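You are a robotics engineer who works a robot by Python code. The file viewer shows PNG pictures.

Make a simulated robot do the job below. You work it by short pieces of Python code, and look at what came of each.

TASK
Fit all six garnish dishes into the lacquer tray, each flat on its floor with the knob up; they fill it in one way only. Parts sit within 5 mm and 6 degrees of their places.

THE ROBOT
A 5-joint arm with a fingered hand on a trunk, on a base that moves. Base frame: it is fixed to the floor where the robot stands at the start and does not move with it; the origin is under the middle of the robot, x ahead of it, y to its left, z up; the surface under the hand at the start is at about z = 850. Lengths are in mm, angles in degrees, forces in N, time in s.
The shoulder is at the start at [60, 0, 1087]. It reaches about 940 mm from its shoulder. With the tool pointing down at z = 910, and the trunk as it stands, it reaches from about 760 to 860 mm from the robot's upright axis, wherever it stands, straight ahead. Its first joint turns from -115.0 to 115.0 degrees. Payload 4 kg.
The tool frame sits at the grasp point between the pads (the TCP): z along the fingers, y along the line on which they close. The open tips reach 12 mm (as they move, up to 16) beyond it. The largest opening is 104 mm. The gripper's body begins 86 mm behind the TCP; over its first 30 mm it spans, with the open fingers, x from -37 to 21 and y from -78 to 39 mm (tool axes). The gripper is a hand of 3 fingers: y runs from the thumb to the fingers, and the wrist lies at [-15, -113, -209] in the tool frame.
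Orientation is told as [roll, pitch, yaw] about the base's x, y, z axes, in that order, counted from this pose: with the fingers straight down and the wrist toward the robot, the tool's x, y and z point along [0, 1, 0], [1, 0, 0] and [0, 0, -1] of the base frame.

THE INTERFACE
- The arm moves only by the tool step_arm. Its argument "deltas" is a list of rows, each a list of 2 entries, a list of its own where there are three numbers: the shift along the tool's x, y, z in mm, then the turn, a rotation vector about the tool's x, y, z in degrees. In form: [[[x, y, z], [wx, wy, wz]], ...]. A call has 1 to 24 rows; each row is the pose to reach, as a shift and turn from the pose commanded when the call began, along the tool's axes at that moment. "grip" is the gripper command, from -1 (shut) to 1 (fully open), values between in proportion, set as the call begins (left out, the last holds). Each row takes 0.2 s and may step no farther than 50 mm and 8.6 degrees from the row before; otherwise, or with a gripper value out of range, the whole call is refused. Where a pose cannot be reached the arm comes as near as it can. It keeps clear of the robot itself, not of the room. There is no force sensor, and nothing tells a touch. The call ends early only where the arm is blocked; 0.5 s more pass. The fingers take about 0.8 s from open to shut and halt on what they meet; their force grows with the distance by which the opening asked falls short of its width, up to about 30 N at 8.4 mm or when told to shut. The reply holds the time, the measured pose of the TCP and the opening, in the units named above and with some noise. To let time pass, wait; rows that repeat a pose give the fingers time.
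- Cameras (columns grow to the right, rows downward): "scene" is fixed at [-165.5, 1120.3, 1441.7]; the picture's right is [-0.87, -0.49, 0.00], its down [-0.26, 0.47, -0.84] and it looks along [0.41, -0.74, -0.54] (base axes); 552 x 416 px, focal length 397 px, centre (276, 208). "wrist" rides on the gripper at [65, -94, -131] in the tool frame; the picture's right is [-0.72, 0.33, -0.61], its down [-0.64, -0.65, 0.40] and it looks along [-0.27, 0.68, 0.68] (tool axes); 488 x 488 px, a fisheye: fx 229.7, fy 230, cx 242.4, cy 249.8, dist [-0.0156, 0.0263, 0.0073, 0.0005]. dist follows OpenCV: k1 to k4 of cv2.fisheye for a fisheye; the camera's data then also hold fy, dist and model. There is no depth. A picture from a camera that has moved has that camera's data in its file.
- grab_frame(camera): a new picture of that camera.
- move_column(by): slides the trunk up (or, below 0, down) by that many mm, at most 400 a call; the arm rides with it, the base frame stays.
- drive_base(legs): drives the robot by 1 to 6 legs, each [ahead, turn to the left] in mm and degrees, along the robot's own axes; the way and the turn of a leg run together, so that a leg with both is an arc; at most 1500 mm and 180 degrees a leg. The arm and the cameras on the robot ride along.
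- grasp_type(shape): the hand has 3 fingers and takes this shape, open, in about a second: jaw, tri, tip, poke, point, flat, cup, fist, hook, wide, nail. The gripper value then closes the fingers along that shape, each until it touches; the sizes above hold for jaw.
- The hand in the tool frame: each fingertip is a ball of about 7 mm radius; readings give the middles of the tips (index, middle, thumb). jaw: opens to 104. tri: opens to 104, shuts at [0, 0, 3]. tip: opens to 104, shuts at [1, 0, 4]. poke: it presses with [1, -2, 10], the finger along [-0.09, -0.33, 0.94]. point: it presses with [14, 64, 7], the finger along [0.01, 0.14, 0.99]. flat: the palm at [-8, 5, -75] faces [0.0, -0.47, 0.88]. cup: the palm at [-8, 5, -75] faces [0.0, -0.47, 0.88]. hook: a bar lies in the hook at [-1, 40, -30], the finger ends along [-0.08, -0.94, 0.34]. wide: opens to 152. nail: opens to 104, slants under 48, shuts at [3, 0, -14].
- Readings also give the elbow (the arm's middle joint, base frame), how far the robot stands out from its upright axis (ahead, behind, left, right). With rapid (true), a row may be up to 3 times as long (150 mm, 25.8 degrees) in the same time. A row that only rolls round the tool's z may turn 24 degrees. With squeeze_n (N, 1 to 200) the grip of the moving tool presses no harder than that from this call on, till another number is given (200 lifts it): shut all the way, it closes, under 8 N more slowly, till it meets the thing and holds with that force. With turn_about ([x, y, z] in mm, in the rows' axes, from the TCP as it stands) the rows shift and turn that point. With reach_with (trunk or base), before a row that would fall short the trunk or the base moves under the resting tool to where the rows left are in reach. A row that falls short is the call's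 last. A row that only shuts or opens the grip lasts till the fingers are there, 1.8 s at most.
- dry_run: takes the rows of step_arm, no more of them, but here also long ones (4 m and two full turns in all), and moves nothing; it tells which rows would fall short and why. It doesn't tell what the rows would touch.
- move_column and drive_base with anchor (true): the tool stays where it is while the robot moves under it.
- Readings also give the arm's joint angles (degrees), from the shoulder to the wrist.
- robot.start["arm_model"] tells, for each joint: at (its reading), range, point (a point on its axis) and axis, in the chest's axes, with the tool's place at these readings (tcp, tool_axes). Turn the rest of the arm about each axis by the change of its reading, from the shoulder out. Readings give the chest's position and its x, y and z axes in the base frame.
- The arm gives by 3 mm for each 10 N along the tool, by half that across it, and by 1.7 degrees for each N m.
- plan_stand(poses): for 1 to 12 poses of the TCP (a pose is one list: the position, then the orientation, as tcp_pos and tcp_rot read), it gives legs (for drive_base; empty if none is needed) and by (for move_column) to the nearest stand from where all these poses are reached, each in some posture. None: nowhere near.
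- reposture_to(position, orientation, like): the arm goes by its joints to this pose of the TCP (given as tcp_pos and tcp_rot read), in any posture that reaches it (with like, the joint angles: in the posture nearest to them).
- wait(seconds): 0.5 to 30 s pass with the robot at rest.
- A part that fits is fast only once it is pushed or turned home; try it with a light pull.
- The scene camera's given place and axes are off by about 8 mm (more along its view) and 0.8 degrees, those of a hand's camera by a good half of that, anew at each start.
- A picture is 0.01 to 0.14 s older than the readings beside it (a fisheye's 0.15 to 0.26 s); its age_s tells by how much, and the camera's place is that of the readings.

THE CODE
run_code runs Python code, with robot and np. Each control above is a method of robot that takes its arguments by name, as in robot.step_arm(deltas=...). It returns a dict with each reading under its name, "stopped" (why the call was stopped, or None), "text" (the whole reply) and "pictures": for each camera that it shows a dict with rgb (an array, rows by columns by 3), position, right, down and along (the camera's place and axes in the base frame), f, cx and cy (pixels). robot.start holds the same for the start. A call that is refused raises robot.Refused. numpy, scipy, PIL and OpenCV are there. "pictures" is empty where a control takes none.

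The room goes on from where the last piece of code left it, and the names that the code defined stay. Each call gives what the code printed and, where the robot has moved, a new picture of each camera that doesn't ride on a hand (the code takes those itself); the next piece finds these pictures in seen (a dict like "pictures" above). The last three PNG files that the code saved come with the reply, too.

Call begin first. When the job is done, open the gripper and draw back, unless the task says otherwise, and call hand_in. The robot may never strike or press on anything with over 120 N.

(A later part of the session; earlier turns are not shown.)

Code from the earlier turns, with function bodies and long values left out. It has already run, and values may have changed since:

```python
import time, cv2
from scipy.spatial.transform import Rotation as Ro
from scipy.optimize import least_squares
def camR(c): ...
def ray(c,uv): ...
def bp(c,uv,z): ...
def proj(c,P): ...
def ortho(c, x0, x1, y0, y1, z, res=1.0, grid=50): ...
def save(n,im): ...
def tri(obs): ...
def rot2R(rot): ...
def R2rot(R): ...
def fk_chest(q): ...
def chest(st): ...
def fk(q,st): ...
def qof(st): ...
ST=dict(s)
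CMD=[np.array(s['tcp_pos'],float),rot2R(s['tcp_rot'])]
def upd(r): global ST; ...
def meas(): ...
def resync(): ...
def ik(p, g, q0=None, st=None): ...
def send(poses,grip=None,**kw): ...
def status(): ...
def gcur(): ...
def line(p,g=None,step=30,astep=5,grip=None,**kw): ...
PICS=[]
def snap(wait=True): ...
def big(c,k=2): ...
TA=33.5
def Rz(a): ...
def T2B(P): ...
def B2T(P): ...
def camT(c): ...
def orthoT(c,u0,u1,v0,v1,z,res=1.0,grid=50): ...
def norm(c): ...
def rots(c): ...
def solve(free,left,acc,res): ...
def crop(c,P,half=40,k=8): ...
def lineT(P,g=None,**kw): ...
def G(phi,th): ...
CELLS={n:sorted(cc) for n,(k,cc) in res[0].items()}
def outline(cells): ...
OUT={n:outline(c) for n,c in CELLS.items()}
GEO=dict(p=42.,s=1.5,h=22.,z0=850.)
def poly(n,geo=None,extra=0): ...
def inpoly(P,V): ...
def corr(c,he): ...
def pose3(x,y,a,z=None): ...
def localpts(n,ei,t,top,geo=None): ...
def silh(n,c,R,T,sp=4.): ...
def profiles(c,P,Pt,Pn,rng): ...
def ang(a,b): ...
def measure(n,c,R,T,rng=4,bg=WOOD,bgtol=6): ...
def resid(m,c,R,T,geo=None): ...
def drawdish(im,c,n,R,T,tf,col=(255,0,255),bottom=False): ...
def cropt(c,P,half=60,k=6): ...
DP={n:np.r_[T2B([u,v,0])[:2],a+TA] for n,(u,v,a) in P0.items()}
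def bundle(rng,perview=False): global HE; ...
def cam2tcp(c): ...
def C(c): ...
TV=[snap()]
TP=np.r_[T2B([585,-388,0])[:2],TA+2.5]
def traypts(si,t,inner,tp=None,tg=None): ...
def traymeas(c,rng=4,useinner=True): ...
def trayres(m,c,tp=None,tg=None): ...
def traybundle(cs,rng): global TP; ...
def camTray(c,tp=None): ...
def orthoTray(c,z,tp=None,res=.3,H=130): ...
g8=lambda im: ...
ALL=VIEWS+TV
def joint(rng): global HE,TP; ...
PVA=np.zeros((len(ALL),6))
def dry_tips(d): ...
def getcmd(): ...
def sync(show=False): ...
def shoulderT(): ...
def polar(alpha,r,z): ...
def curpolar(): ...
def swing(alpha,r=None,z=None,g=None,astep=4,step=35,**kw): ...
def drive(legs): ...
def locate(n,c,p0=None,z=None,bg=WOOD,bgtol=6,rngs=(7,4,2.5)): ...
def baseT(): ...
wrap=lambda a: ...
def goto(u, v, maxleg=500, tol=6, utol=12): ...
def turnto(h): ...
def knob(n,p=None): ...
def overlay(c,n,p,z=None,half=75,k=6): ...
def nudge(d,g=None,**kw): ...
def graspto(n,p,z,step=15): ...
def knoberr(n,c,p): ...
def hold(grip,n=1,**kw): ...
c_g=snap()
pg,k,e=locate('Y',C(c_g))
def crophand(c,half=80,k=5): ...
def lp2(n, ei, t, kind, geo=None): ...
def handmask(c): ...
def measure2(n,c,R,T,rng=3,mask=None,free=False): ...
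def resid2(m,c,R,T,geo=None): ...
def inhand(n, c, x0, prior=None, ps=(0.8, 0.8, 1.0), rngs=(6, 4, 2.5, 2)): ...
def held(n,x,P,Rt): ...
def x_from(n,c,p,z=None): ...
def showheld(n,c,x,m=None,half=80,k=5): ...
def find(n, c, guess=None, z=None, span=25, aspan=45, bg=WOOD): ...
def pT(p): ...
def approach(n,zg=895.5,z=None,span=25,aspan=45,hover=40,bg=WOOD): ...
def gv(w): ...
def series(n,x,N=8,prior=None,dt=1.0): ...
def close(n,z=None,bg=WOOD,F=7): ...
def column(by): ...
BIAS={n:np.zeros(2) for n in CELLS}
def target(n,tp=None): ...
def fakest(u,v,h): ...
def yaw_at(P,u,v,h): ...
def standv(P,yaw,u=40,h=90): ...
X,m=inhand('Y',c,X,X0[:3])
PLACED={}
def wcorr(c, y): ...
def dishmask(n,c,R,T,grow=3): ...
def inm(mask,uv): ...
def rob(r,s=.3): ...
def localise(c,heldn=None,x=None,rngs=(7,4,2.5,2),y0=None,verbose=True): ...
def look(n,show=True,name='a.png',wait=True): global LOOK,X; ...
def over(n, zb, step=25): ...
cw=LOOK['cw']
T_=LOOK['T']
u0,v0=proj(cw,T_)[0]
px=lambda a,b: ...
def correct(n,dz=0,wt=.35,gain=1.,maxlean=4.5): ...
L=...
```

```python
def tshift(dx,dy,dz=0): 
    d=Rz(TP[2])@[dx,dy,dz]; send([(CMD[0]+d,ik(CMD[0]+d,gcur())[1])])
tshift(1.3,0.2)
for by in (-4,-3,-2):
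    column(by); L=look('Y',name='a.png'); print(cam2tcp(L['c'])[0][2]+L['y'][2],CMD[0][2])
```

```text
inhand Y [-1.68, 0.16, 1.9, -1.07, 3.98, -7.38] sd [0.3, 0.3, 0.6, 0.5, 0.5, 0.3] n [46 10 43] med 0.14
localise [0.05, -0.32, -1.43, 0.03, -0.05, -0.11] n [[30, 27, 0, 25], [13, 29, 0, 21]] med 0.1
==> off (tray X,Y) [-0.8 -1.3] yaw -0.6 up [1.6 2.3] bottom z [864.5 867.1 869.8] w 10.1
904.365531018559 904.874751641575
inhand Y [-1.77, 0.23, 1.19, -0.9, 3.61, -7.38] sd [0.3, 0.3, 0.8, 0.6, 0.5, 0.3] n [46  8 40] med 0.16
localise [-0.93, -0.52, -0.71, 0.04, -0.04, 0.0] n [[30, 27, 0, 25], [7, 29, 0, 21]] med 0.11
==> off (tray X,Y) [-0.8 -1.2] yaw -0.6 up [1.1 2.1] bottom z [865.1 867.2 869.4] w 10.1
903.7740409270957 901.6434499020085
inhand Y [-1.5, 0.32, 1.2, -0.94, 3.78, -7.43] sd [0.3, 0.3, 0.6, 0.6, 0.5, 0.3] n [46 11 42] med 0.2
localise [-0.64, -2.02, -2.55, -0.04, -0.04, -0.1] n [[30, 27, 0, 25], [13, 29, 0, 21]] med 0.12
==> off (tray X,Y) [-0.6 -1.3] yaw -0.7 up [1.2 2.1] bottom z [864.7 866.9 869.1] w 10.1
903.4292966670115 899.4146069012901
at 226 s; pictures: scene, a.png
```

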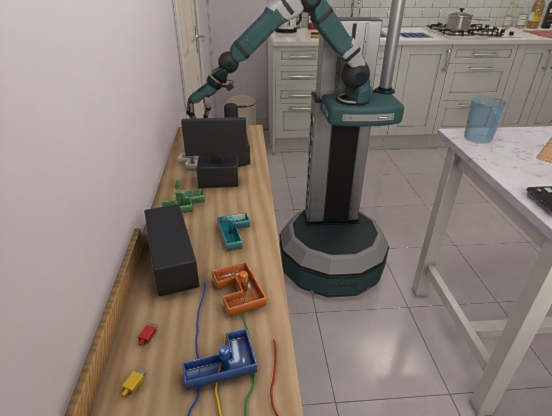

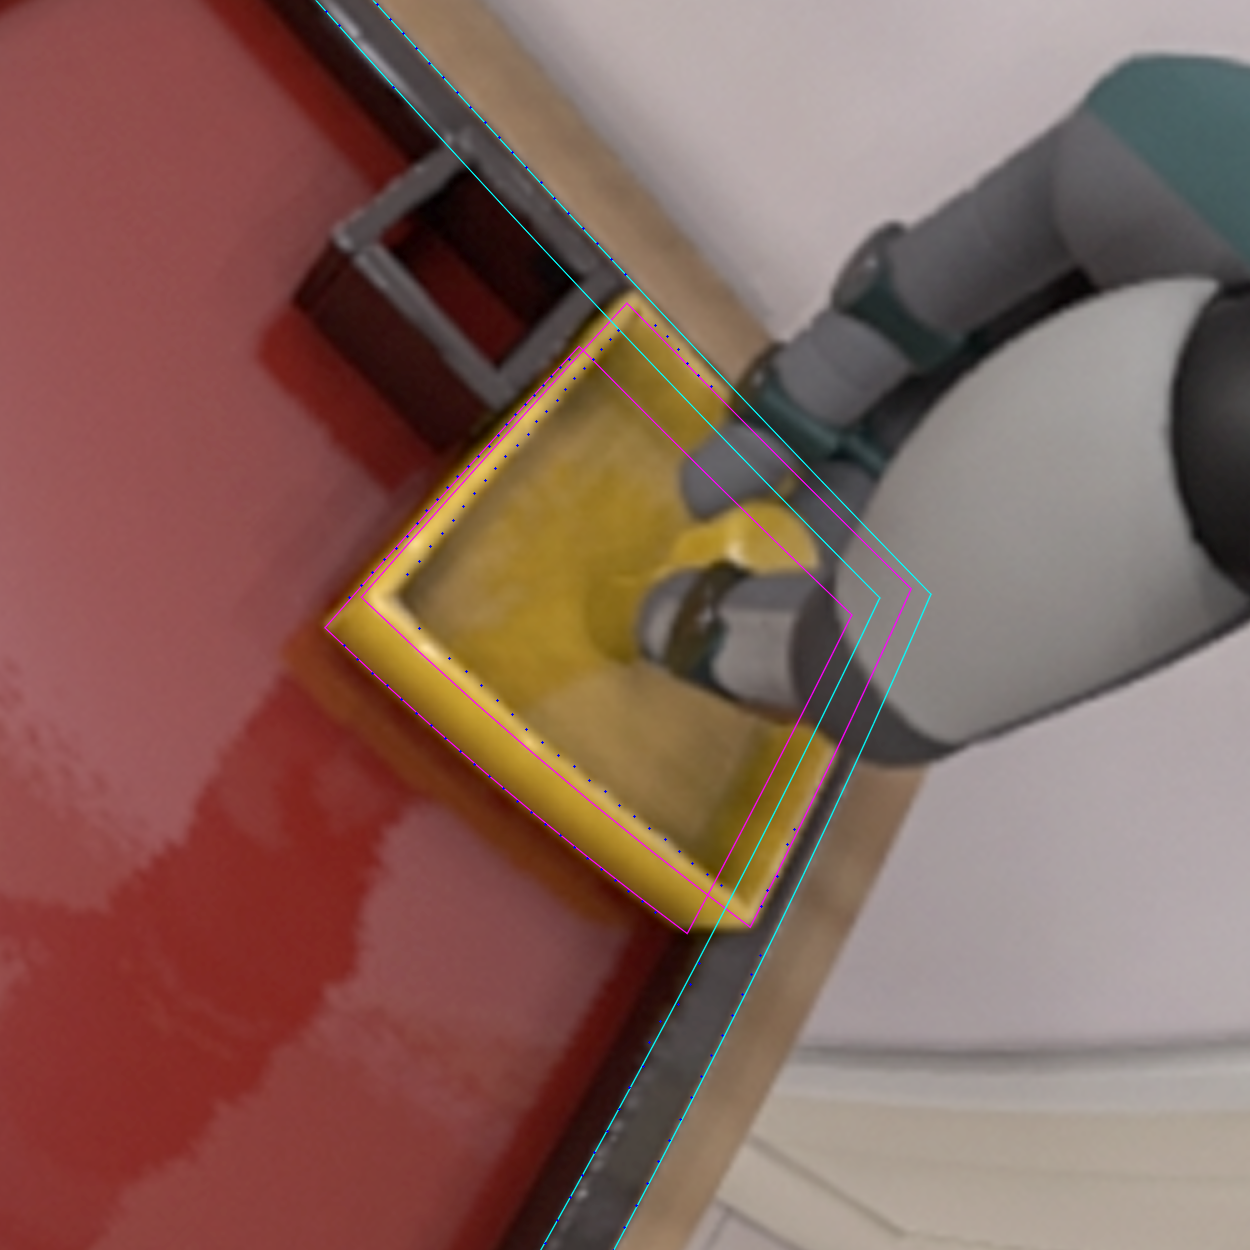

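```python
L=LOOK; cw=L['cw']; u0,v0=proj(cw,L['T'])[0]
toTray=lambda P:(P-[TP[0],TP[1],0])@Rz(TP[2])
def vline(pix,XY):
    # height at which the ray through a pixel passes the vertical line at tray XY
    d=ray(cw,pix)[0]@Rz(TP[2]); o=toTray(cw['position']); s_=((np.array(XY)-o[:2])@d[:2])/(d[:2]@d[:2]); return o+s_*d
print('camera',toTray(cw['position']))
for XY in ([61.6,18.4],[63,18.5]):
    print('compartment',[vline(px(*p_),XY) for p_ in ((331,240),(294,302),(255,357))])
for XY in ([21.6,-21.6],[23,-22],[20.5,-22.5]):
    print('dish corner',[vline(px(*p_),XY) for p_ in ((362,598),(325,627),(283,657))])
for i,c_ in enumerate(TV[1:]+[PICS[-1]]): pass
im=crop(L['c'],L['T'],100,8) if False else cropt(cw,L['T'],100,8)[0]
save('a.png',(255*(im/255.)**.55).astype(np.uint8))
```

```text
camera [ -42.6   -6.4 1031.2]
compartment [array([ 61.5,  18.7, 881.5]), array([ 61.7,  17.9, 860.3]), array([ 61.6,  18.2, 836.2])]
compartment [array([ 62.9,  19. , 879.5]), array([ 63.1,  18.2, 858. ]), array([ 63. ,  18.5, 833.7])]
dish corner [array([ 21.5, -22. , 884.5]), array([ 21.4, -22.5, 866.9]), array([ 21.3, -22.7, 842.8])]
dish corner [array([ 22.9, -22.4, 881.3]), array([ 22.8, -22.8, 863.3]), array([ 22.7, -23.1, 838.6])]
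dish corner [array([ 20.7, -21.8, 886.4]), array([ 20.6, -22.3, 869. ]), array([ 20.5, -22.5, 845.2])]
at 226 s; pictures: a.png
```

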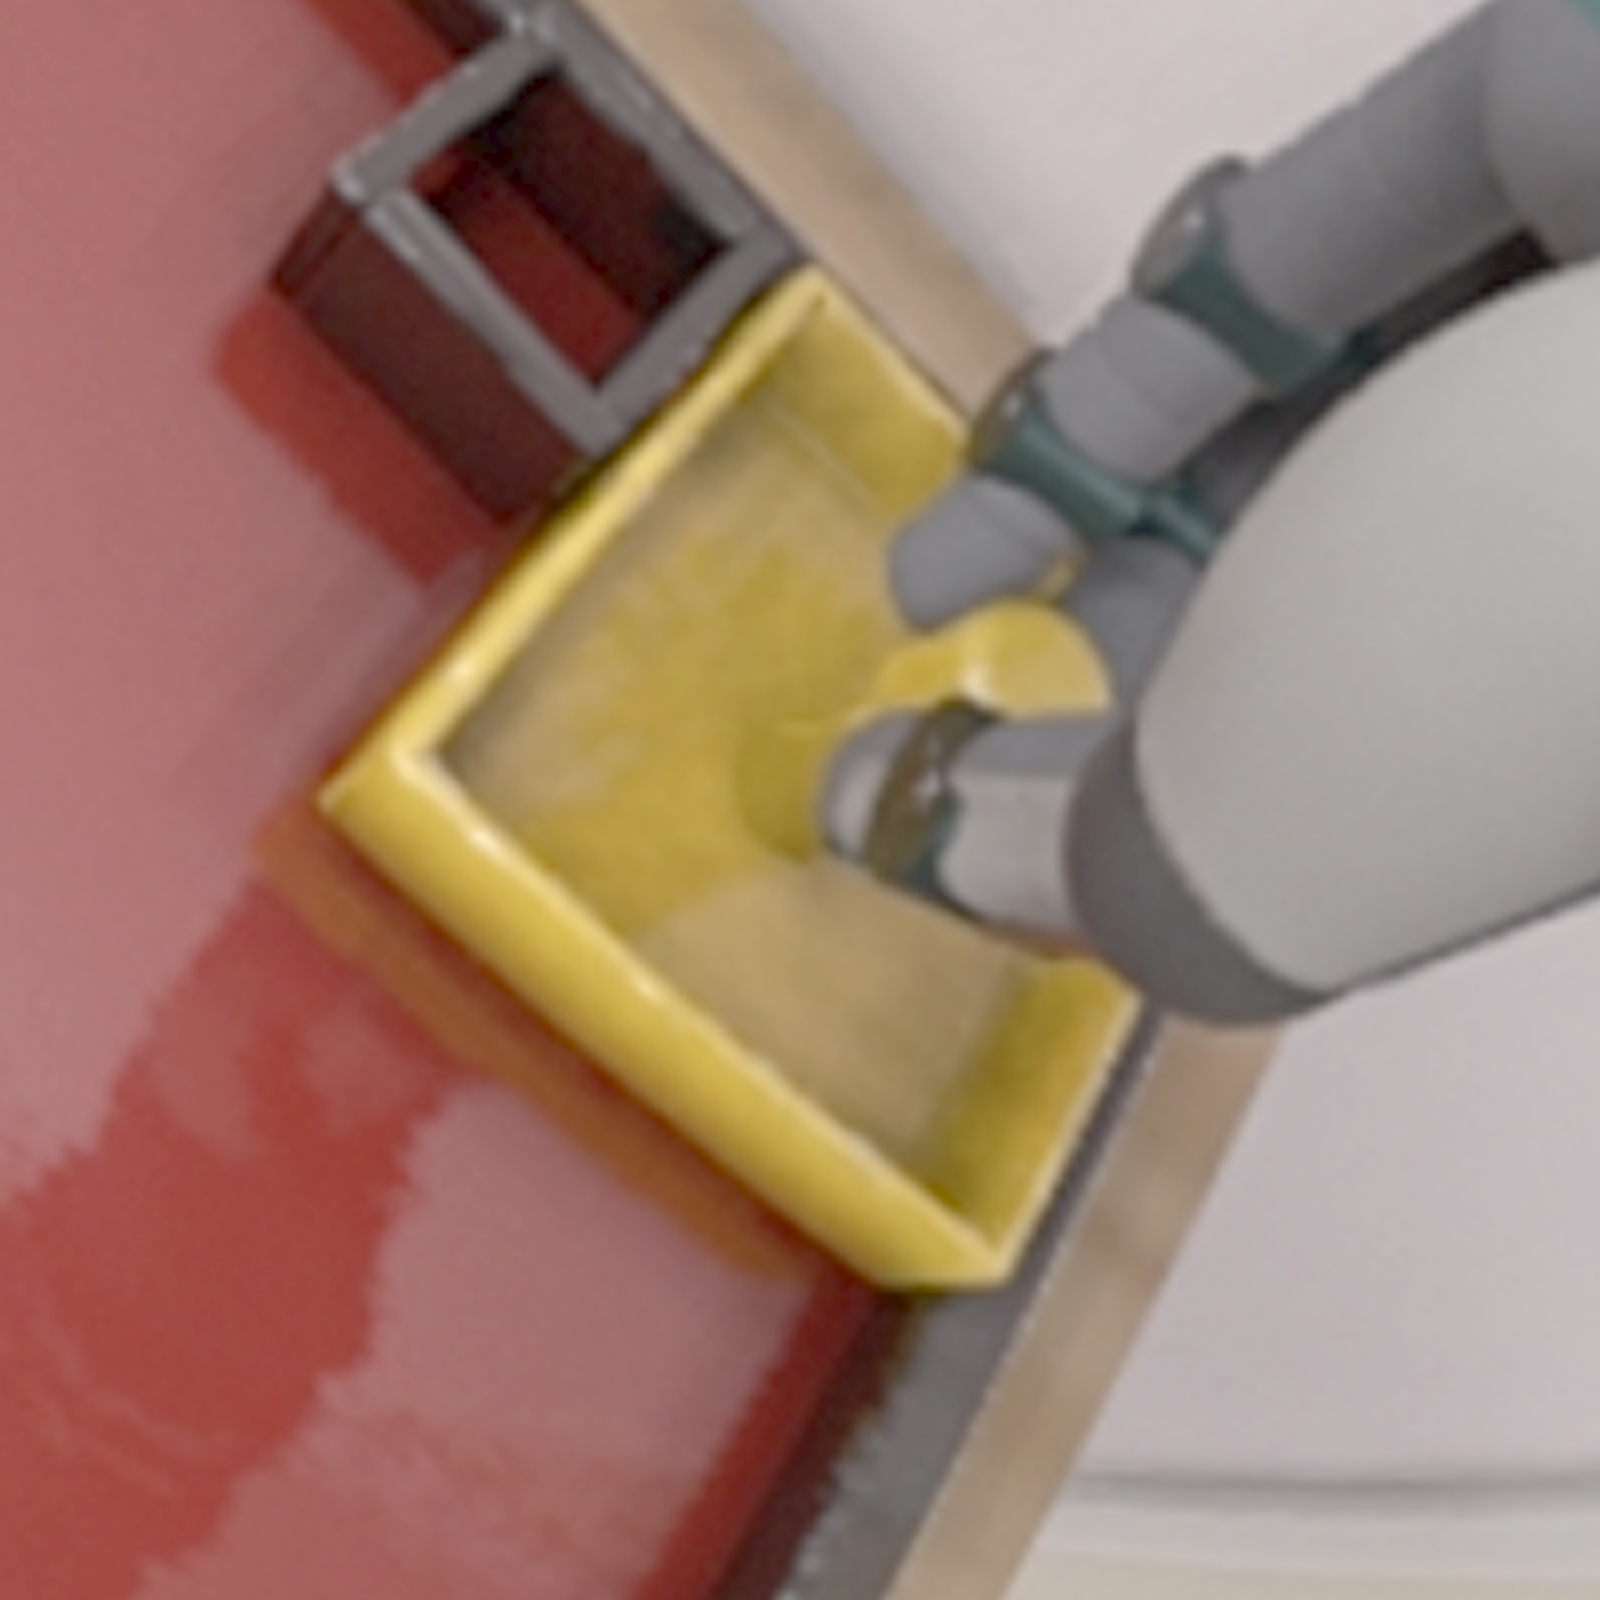

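```python
column(4); L=look('Y',show=False); cb=L['c']
hold(gv(34),3); c=snap(); print(ST['grip_width'])
save('a.png',np.hstack([crophand(cb,100,4),crophand(c,100,4)]))
nudge([0,0,50],step=12); YV=[c,snap()]
lineT([570,-470,1000],G(0,10)); YV.append(snap())
lineT([620,-510,1000],G(-15,20)); YV.append(snap())
save('b.png',np.hstack([cropt(C(c),T2B([630,-430,870]),110,3)[0] for c in YV[1:]]))
```

```text
inhand Y [-1.34, 0.23, 1.23, -1.1, 3.55, -7.46] sd [0.3, 0.3, 0.6, 0.6, 0.5, 0.3] n [45 12 40] med 0.18
localise [-0.78, -1.27, -1.86, -0.02, -0.03, -0.05] n [[30, 27, 0, 25], [15, 29, 0, 22]] med 0.09
==> off (tray X,Y) [-0.9 -1.3] yaw -0.8 up [1.1 2.3] bottom z [865.2 867.4 869.6] w 10.0
33.0
at 236 s; pictures: scene, a.png, b.png
```

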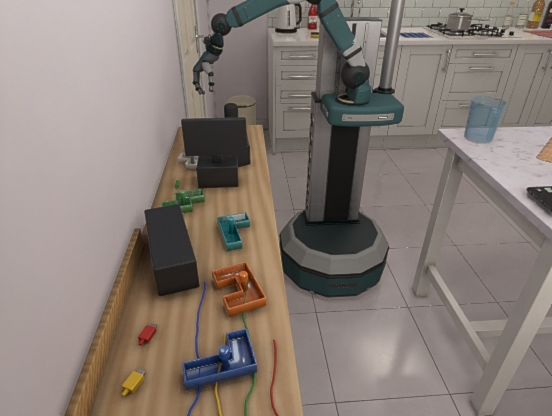

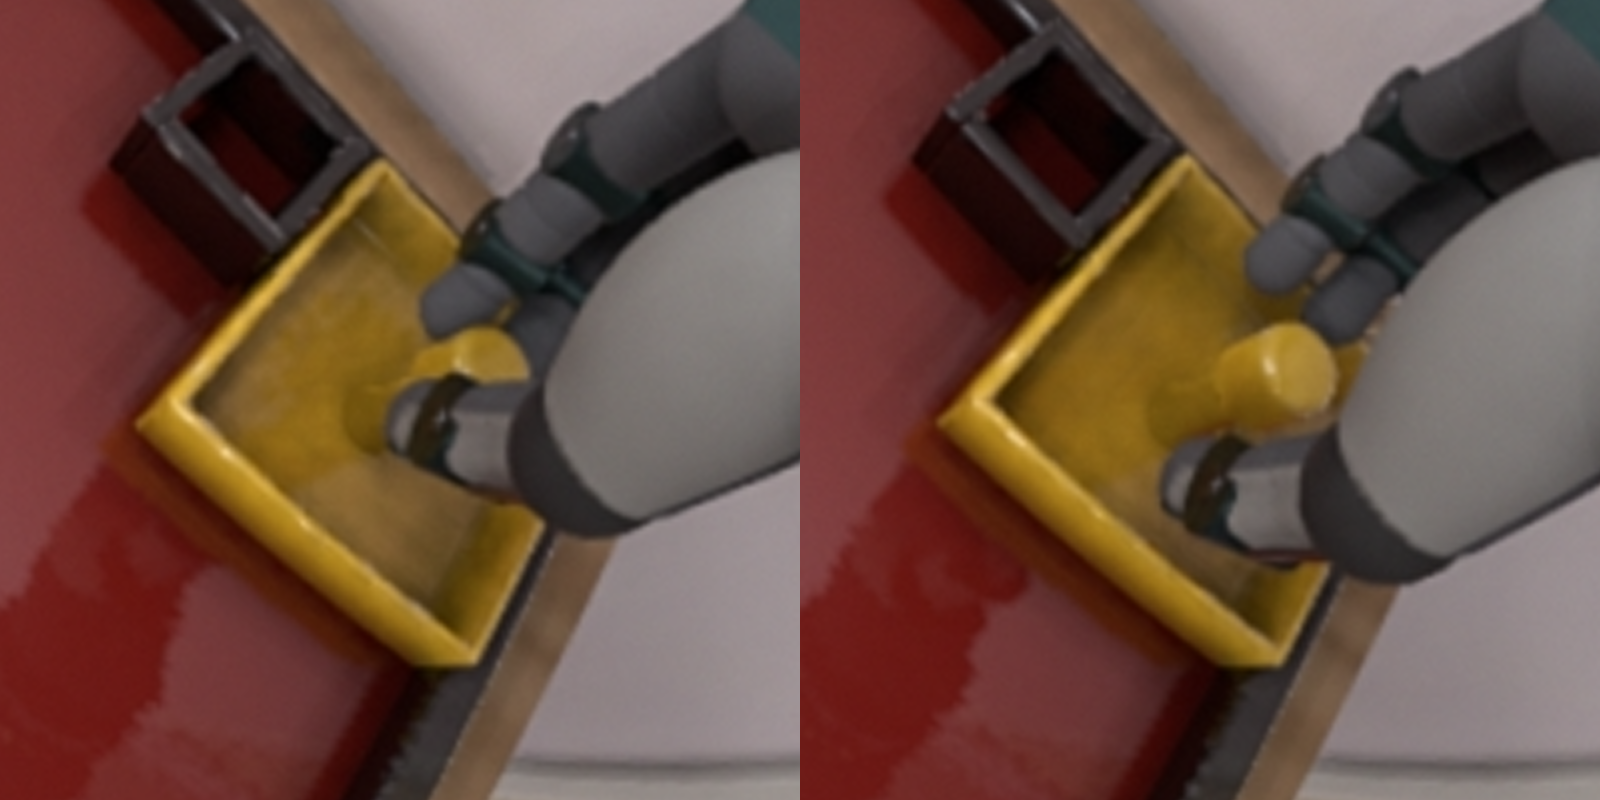

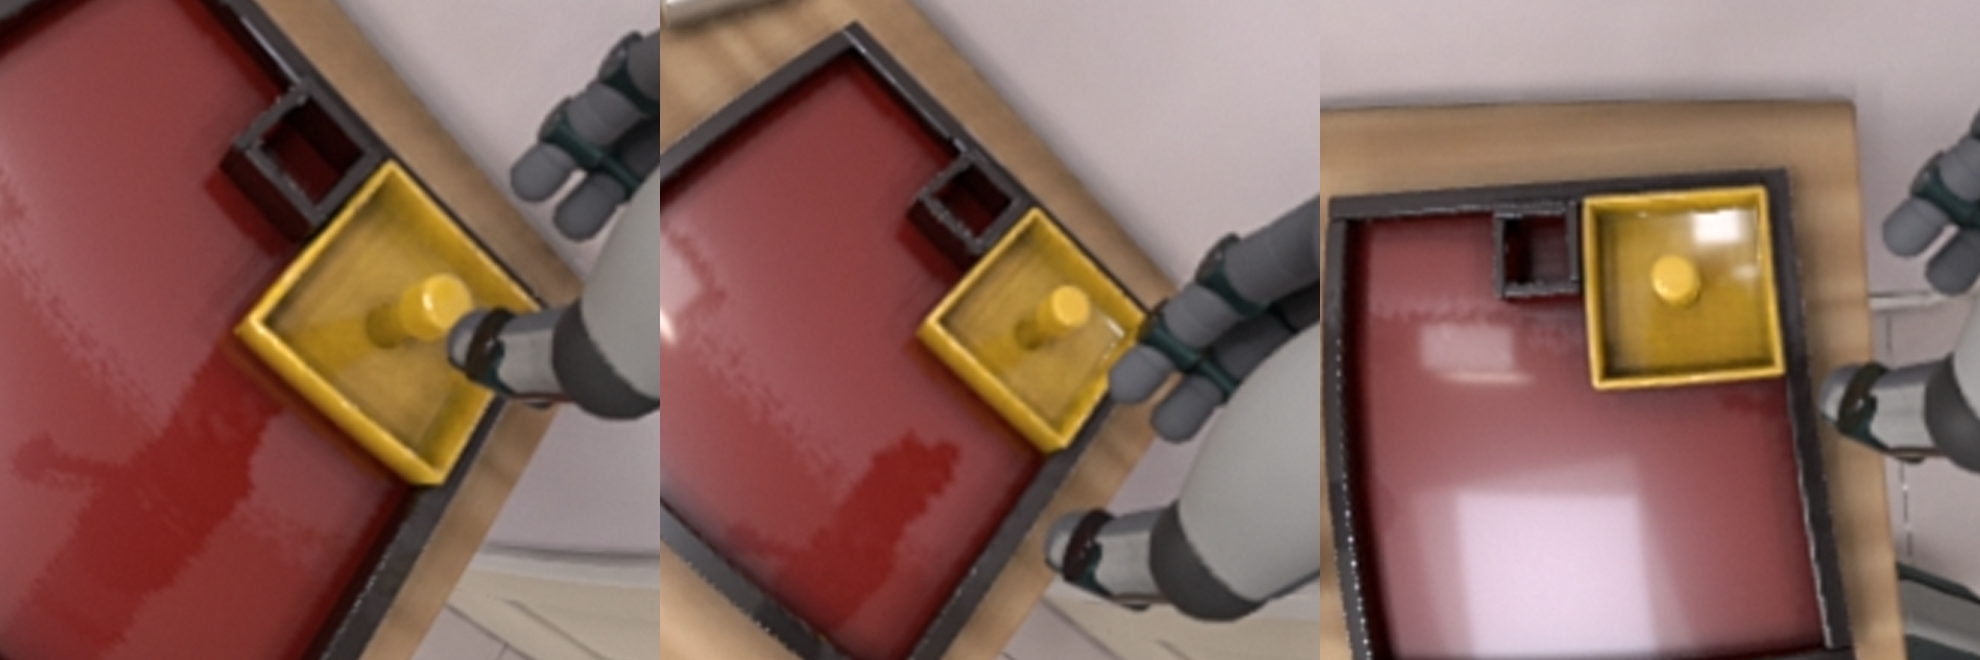

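```python
ZF=865.
def fitplaced(n,cs,p0=None,z0=None,free=True,rngs=(4,2.5,2),ys=None,kinds=(0,1,2)):
    p0=target(n) if p0 is None else p0; x=np.r_[p0[:2],ZF if z0 is None else z0,0,0,p0[2]]
    ps=lambda x:(Rz(x[5])@Ro.from_rotvec([x[3],x[4],0],degrees=True).as_matrix(),x[:3])
    cw=[wcorr(C(c),localise(c,verbose=False)[0] if ys is None else ys[i]) for i,c in enumerate(cs)]
    for rng in rngs:
        ms=[]
        for c,w_ in zip(cs,cw):
            mk=handmask(c); m=measure2(n,w_,*ps(x),rng,mk); ok=np.isin(m['kind'],kinds)
            if len(PLACED)>1: ok&=m['kind']>0
            ms.append({k:(v[ok] if k!='n' else v) for k,v in m.items()})
        def f(z):
            geo=dict(GEO,t=z[6],s=z[7]); x=z[:6]
            return np.r_[np.concatenate([rob(resid2(m,w_,*ps(x),geo)) for m,w_ in zip(ms,cw)]),(z[6]-2.6)/.7,(z[7]-1.6)/.4,(x[2]-ZF)*(.05 if free else 30),x[3:5]*(.05 if free else 30)]
        o=least_squares(f,np.r_[x,2.6,1.6]); x=o.x[:6]
    t=target(n); e=Rz(t[2]).T@np.r_[x[:2]-t[:2]+(Rz(t[2])@np.r_[BIAS[n],0])[:2],0]
    print(n,'off',np.round(e[:2],1),'yaw',round(wrap(x[5]-t[2]),1),'z',round(x[2],1),'tilt',np.round(x[3:5],1),'t,s',np.round(o.x[6:],2).tolist(),'n',[len(m['ei']) for m in ms],'med',round(float(np.median(np.abs(o.fun))),2))
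    return x,cw
PLACED['Y']=target('Y')
x,cw=fitplaced('Y',YV); x,cw=fitplaced('Y',YV,kinds=(1,2))
def topview(cw,z,res=.3):
    H=130; im=ortho(camTray(cw),-H,H,-H,H,z,res,0); im=(255*(im/255.)**.75).astype(np.uint8)
    for n in CELLS:
        V=poly(n)+OUT[n][3]*40; cv2.polylines(im,[np.int32(np.c_[H-V[:,1],H-V[:,0]]/res*16)],True,(255,255,255),1,cv2.LINE_AA,4)
    return im
save('a.png',np.hstack([topview(cw[2],x[2]+GEO['h']),topview(cw[3],x[2]+GEO['h'])]))
```

```text
Y off [ 1.3 -2.3] yaw -0.4 z 864.4 tilt [-1.3  1.9] t,s [2.38, 0.8] n [99, 119, 83, 64] med 0.2
Y off [ 0.8 -1.6] yaw 0.1 z 864.9 tilt [-0.2  2.1] t,s [2.68, 0.63] n [54, 74, 62, 58] med 0.19
at 236 s; pictures: a.png
```

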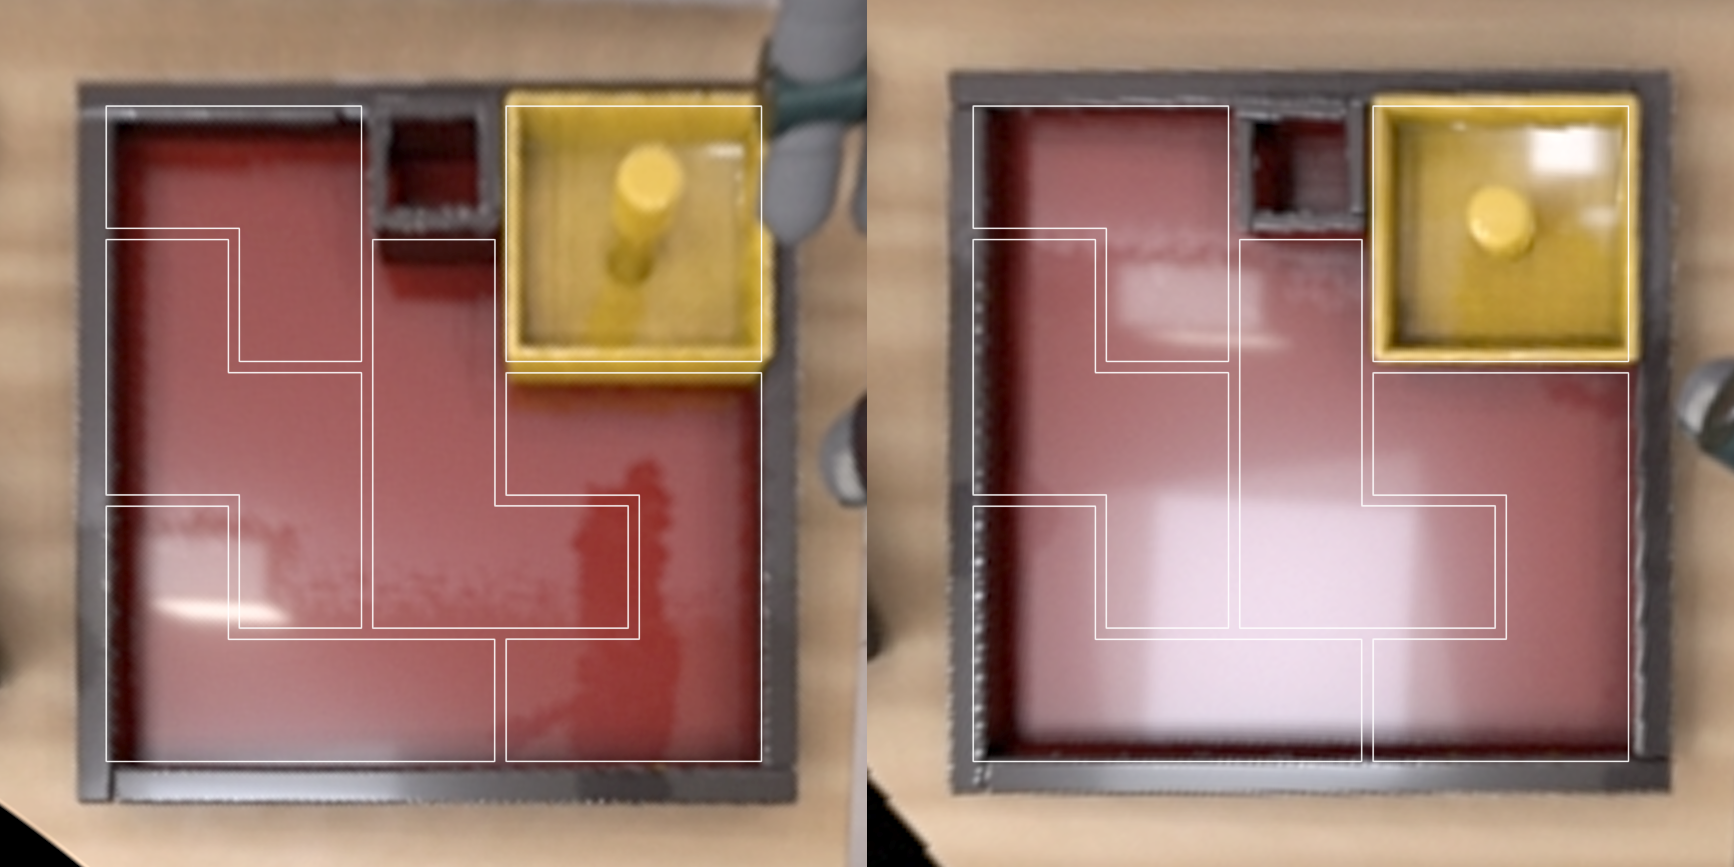

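```python
# resting yellow pictures with open fingers, plus all earlier views
idx=[i for i,c in enumerate(PICS) if c['st']['grip_width']>25 and 900>c['tcp'][0][2]>880 and B2T(c['tcp'][0])[1]>0 or (c['st']['grip_width']>25 and 950>c['tcp'][0][2]>920 and B2T(c['tcp'][0])[1]>0)]
print(idx)
def lp3(m,g):
    n=m['n']; v,nr,vn,cen=OUT[n]; k=m['kind']; ei=m['ei']; V=v*g['p']-vn*1.6; W=np.roll(V,-1,0)
    P=V[ei]+(W[ei]-V[ei])*m['t'][:,None]; ins=np.choose(k,[g['sb'],g['st'],g['st']+g['t']])-1.6
    return np.c_[P-nr[ei]*ins[:,None],np.where(k>0,g['zt'],g['zb'])]
obs=[]; cams=[]; poses={n:DP[n].copy() for n in 'BTOGW'}
for c,pv in list(zip(ALL[:12],PVA[:12])):
    cc=corr(C(c),pv); cams.append(cc)
    for n in 'BTOGW':
        m=measure(n,cc,*pose3(*DP[n]),2.5)
        if m is not None and len(m['ei'])>8: m['kind']=m['top']; obs.append((len(cams)-1,n,m))
for i in idx:
    c=PICS[i]; cc=C(c); p,k,e=locate('T',cc)
    if p is None: continue
    cc=wcorr(cc,np.r_[DP['T'][:2]-p[:2],0,0,0,0]); cams.append(cc)
    for n in 'TO':
        m=measure(n,cc,*pose3(*DP[n]),2.5)
        if m is not None and len(m['ei'])>8: m['kind']=m['top']; obs.append((len(cams)-1,n,m))
names=list(poses); keys=('p','st','sb','zt','zb','bloom')
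def f(x):
    g=dict(zip(keys,x[:6]),t=2.6); cs=[corr(c,x[21+6*i:27+6*i]) for i,c in enumerate(cams)]; r=[]
    for vi,n,m in obs:
        p=x[6+3*names.index(n):][:3]; r.append(rob(((proj(cs[vi],lp3(m,g)@Rz(p[2]).T+[p[0],p[1],0])-m['uv'])*m['nn']).sum(1)+g['bloom']))
    return np.concatenate(r+[(x[21:].reshape(-1,6)/[.9,.9,.9,.15,.15,.15]).ravel()*.9])
o=least_squares(f,np.r_[40,1.6,1.6,873,855.6,0,np.concatenate([poses[n] for n in names]),np.zeros(6*len(cams))],x_scale='jac',max_nfev=15)
print(dict(zip(keys,np.round(o.x[:6],2))),np.round(np.sqrt(np.diag(np.linalg.inv(o.jac.T@o.jac)))[:6]*.9,2).tolist(),np.median(np.abs(o.fun)))
c=PICS[idx[0]]; save('a.png',np.hstack([cropt(C(c),np.r_[DP['T'][:2],865],65,7)[0],cropt(C(c),np.r_[DP['O'][:2],865]-T2B([0,30,0]),45,10)[0][:900,:900].repeat(1,0)[:900][np.minimum(np.arange(910),899)]]))
```

```text
[23, 24, 25, 57, 58, 59, 60, 74, 92, 114, 115]
{'p': np.float64(40.18), 'st': np.float64(1.02), 'sb': np.float64(2.74), 'zt': np.float64(871.54), 'zb': np.float64(852.31), 'bloom': np.float64(-0.03)} [0.09, 0.17, 0.17, 0.53, 0.58, 0.08] 0.20816036627050086
at 236 s; pictures: a.png
```

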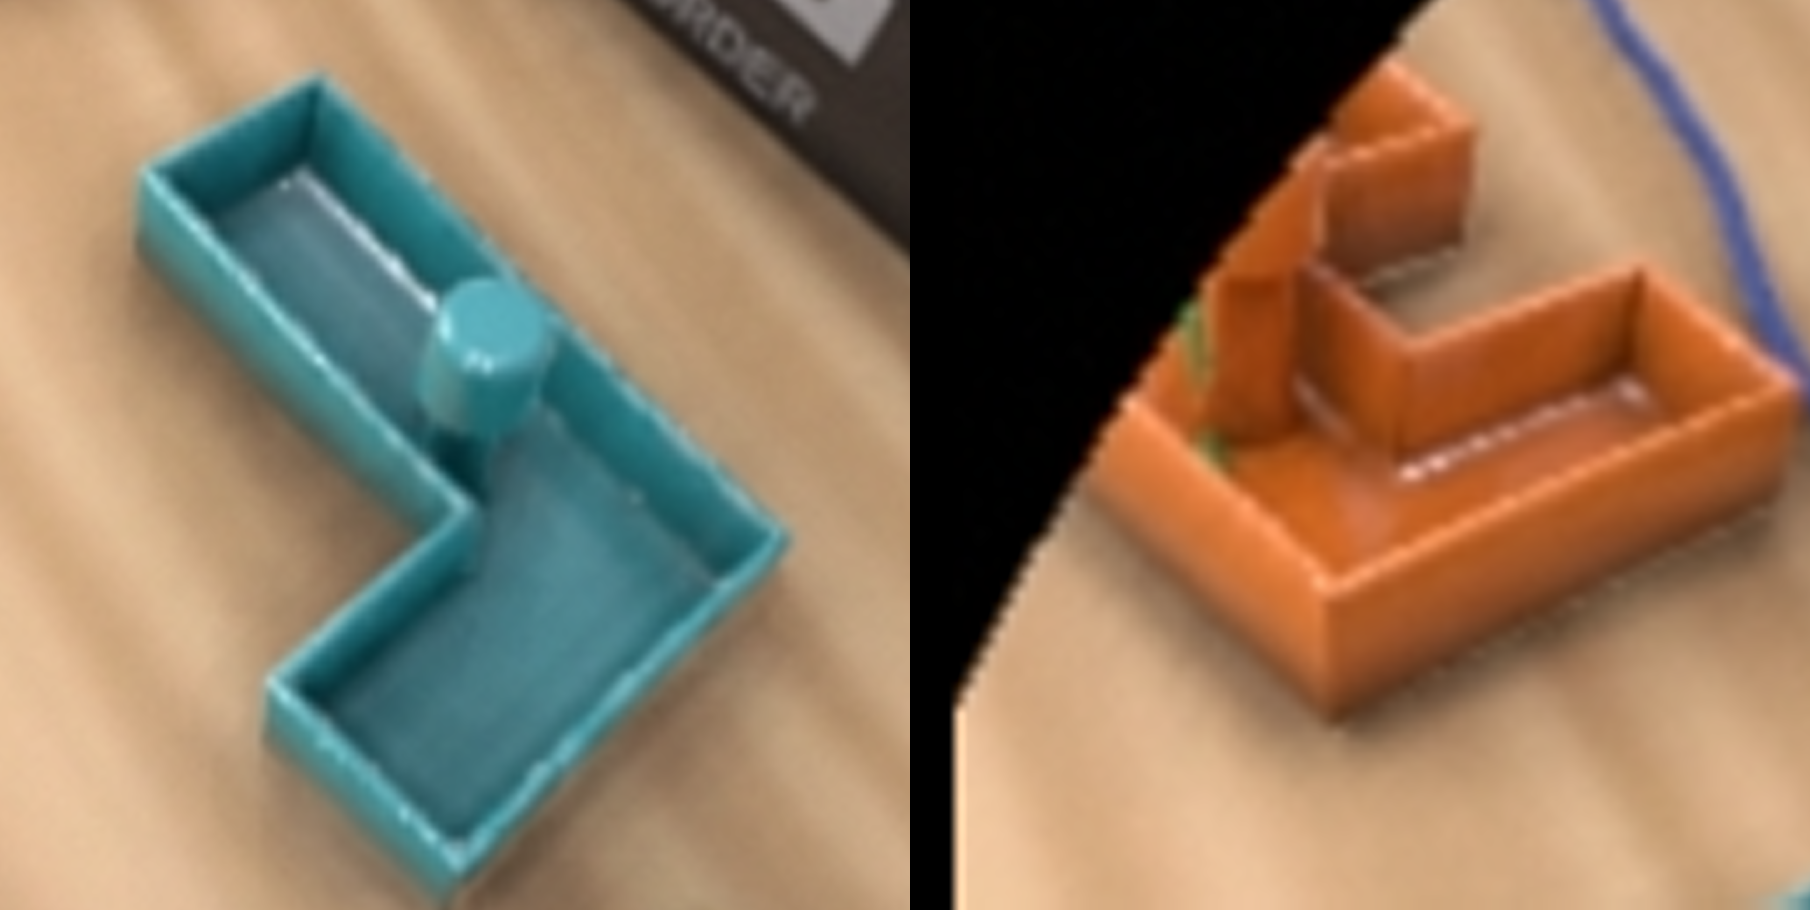

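```python
GEO.update(p=40.15,s=1.0,h=19.3,z0=852.3,sb=2.7)
def localpts(n,ei,t,top,geo=None):
    geo=geo or GEO; V=poly(n,geo); W=np.roll(V,-1,0)
    return np.c_[V[ei]+(W[ei]-V[ei])*t[:,None]-OUT[n][1][ei]*((1-top)*(geo.get('sb',GEO['sb'])-geo['s']))[:,None],top*geo['h']]
def silh(n,c,R,T,sp=4.):
    V=poly(n); nr=OUT[n][1]; cl=R.T@(c['position']-T); ei=[];tt=[];top=[]; dr=(GEO['sb']-GEO['s'])/GEO['h']
    for i in range(len(V)):
        L=np.linalg.norm(V[(i+1)%len(V)]-V[i]); ts=np.arange(5,L-4.9,sp)/L
        f=(cl[:2]-V[i])@nr[i]-dr*(cl[2]-GEO['h'])
        if 0<f<14*cl[2]/170: continue     # wall seen edge-on: the foot is not reliable
        ei+=[i]*len(ts); tt+=list(ts); top+=[0 if f>0 else 1]*len(ts)
    ei=np.array(ei);tt=np.array(tt);top=np.array(top); P=localpts(n,ei,tt,top)
    Q=P.copy(); Q[:,:2]+=nr[ei]*3; ok=np.ones(len(P),bool)
    for z in np.linspace(0,GEO['h'],6):
        Xq=Q+(cl-Q)*((z-Q[:,2])/(cl[2]-Q[:,2]))[:,None]; ok&=~inpoly(Xq,poly(n,extra=(GEO['h']-z)*dr))
    return ei[ok],tt[ok],top[ok]
def drawdish(im,c,n,R,T,tf,col=(255,0,255),bottom=False):
    for z in ([GEO['h'],0] if bottom else [GEO['h']]):
        V=poly(n,extra=0 if z else GEO['sb']-GEO['s']); W=np.roll(V,-1,0)
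        P=np.concatenate([np.linspace(a,b,8) for a,b in zip(V,W)]); uv=tf(proj(c,np.c_[P,np.full(len(P),z)]@R.T+T))
        cv2.polylines(im,[(uv*16).astype(np.int32)],True,col,1,cv2.LINE_AA,4)
DPY=DP['Y'].copy(); DP['Y']=np.r_[T2B([519.1,79.5,0])[:2],TA-2.9]
joint(2.5)
for n in DP: print(n,pT(DP[n]))
DP['Y']=DPY
HK=38.5; ZF=862.5
x,cw=fitplaced('Y',YV); x,cw=fitplaced('Y',YV,kinds=(1,2))
for c in (c_g,PICS[115],PICS[116]):
    p,k,e=locate('Y',C(c),p0=pg if c is c_g else DPY); x0=x_from('Y',c,p); print(x0); inhand('Y',c,x0,ps=(.8,.8,1.5))
Xs,m=inhand('Y',cb,X,[-1.8,.6,2.],ps=(.8,.8,1.5))
```

```text
HE [4.58, -0.48, 2.85, -0.27, -0.06, -0.2] {'p': 39.93, 's': 0.7, 'h': 18.19, 'z0': 853.48, 't': 2.6, 'sb': 2.7, 'Ho': 112.01, 'Hi': 100.95, 'z': 873.38} [ 581.2 -386.3    0. ] 2.8287550162330746
B [525.9 601.4  12.1]
T [ 518.4  217.2 -166.9]
O [499.1 422.9 -71.3]
G [655.2  77.9  13.7]
Y [518.5  79.2  -2.9]
W [ 655.8 -181.9 -103.5]
Y off [-0.2 -1.3] yaw -0.3 z 865.2 tilt [-0.9  1.8] t,s [3.56, 0.47] n [103, 123, 93, 59] med 0.24
Y off [ 0.8 -1.5] yaw -0.2 z 864.2 tilt [-0.7  1.6] t,s [3.27, 0.38] n [79, 99, 70, 62] med 0.21
[ -2.7  -0.4   2.4   0.    0.  -19.9]
inhand Y [-3.48, 0.89, 2.48, 2.11, 2.59, -19.77] sd [0.3, 0.3, 0.6, 0.8, 0.5, 0.4] n [23 37 23] med 0.24
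[-1.3  1.3  0.9  0.   0.  -5. ]
inhand Y [-2.49, 1.93, 0.55, 0.78, 1.36, -4.94] sd [0.3, 0.3, 0.8, 1.0, 0.5, 0.4] n [23 11 44] med 0.21
[-1.4  0.9  0.6  0.   0.  -5. ]
inhand Y [-1.82, 2.25, 1.66, -0.6, 2.28, -5.45] sd [0.4, 0.3, 0.6, 1.0, 0.4, 0.4] n [23 35 44] med 0.29
inhand Y [-3.3, 0.59, -0.2, 2.99, 5.89, -7.02] sd [0.2, 0.3, 0.7, 0.8, 0.6, 0.4] n [23 12 43] med 0.34
at 236 s; pictures: none, as the robot has not moved
```

```python
rest=[PICS[i] for i in idx[1:]]+[c_g,PICS[116]]
obs=[]; ps=[]
GEO.update(t=3.2)
for c in rest:
    cc=C(c); P=cam2tcp(c)[0]; best=None
    for a in (DPY[2],pg[2]):
        p,k,e=locate('Y',cc,p0=np.r_[P[:2],a])
        if p is not None and (best is None or k/(e+.1)>best[0]): best=(k/(e+.1),p)
    p=best[1]; m=measure2('Y',cc,*pose3(*p),2.5,handmask(c)); obs.append((cc,m)); ps.append(p)
keys=('s','sb','h','t','z0')
def f(x,parts=False):
    g=dict(GEO,**dict(zip(keys,x[:5]))); r=[]
    for i,(cc,m) in enumerate(obs):
        p=x[5+4*i:9+4*i]; r.append(resid2(m,cc,*pose3(*p[:3],g['z0']+p[3]),g))
    if parts: return r
    return np.r_[rob(np.concatenate(r)),x[8::4]/.8*.8,(x[4]+x[2]-871.7)/.7*3]
o=least_squares(f,np.r_[[GEO[k] for k in keys],np.concatenate([np.r_[p,0] for p in ps])],x_scale='jac')
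print(dict(zip(keys,np.round(o.x[:5],2))),np.round(np.sqrt(np.diag(np.linalg.inv(o.jac.T@o.jac)))[:5],2).tolist(),np.median(np.abs(o.fun)))
for (cc,m),r in zip(obs,f(o.x,True)):
    print({(int(e),int(k)):(int(((m['ei']==e)&(m['kind']==k)).sum()),round(float(np.median(r[(m['ei']==e)&(m['kind']==k)])),2)) for e,k in sorted(set(zip(m['ei'],m['kind'])))})
old=dict(GEO); GEO.update(dict(zip(keys,o.x[:5])))
ims=[]
for i in (1,8):
    cc,m=obs[i]; p=o.x[5+4*i:9+4*i]; R,T=pose3(*p[:3],GEO['z0']+p[3]); im,tf=cropt(cc,T+[0,0,10],70,7); drawdish(im,cc,'Y',R,T,tf,bottom=True)
    for q in tf(m['uv']): cv2.circle(im,(int(q[0]),int(q[1])),2,(0,0,255),-1)
    ims.append(im)
save('a.png',np.hstack(ims))
```

```text
{'s': np.float64(0.66), 'sb': np.float64(5.15), 'h': np.float64(24.49), 't': np.float64(3.86), 'z0': np.float64(847.22)} [0.12, 0.72, 2.13, 0.12, 2.15] 0.15608788764546022
{(0, 1): (9, 0.33), (1, 1): (23, -0.06), (2, 1): (20, 0.13), (3, 0): (23, -0.2), (3, 2): (22, -0.18)}
{(0, 1): (4, 0.19), (1, 1): (4, 0.85), (2, 1): (23, 0.03), (3, 0): (23, -0.09), (3, 2): (23, -0.14)}
{(0, 1): (1, 0.0), (1, 1): (12, -0.06), (3, 0): (11, -0.22), (3, 2): (12, -0.17)}
{(0, 1): (9, -0.28), (1, 1): (23, 0.29), (2, 1): (23, -0.21), (2, 2): (23, -0.09), (3, 0): (23, -0.01), (3, 2): (23, -0.1)}
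{(0, 1): (5, -0.64), (1, 1): (6, -0.0), (2, 2): (23, 0.06), (3, 0): (23, -0.01), (3, 2): (20, -0.0)}
{(0, 1): (4, -0.87), (1, 1): (6, 0.39), (2, 2): (23, 0.06), (3, 0): (23, 0.06), (3, 2): (19, 0.0)}
{(0, 1): (6, -0.28), (1, 1): (7, -0.15), (2, 2): (23, 0.07), (3, 0): (23, 0.01), (3, 2): (23, -0.0)}
{(0, 1): (6, -0.41), (1, 1): (6, 1.04), (2, 1): (23, 0.06), (2, 2): (23, 0.08), (3, 0): (23, 0.14), (3, 2): (23, 0.03)}
{(0, 1): (6, -0.15), (1, 1): (7, 0.79), (2, 1): (23, -0.06), (2, 2): (23, 0.05), (3, 0): (23, 0.11), (3, 2): (21, 0.14)}
{(0, 1): (5, -0.2), (1, 1): (6, -0.46), (2, 1): (23, 0.07), (2, 2): (23, 0.08), (3, 0): (23, 0.08), (3, 2): (22, 0.01)}
{(0, 1): (10, 0.08), (1, 1): (4, 0.63), (2, 1): (23, 0.08), (3, 0): (23, -0.14), (3, 2): (23, -0.19)}
{(0, 1): (5, -0.4), (1, 1): (7, 1.38), (2, 1): (23, 0.05), (2, 2): (22, 0.09), (3, 0): (23, 0.11), (3, 2): (22, 0.05)}
at 236 s; pictures: a.png
```

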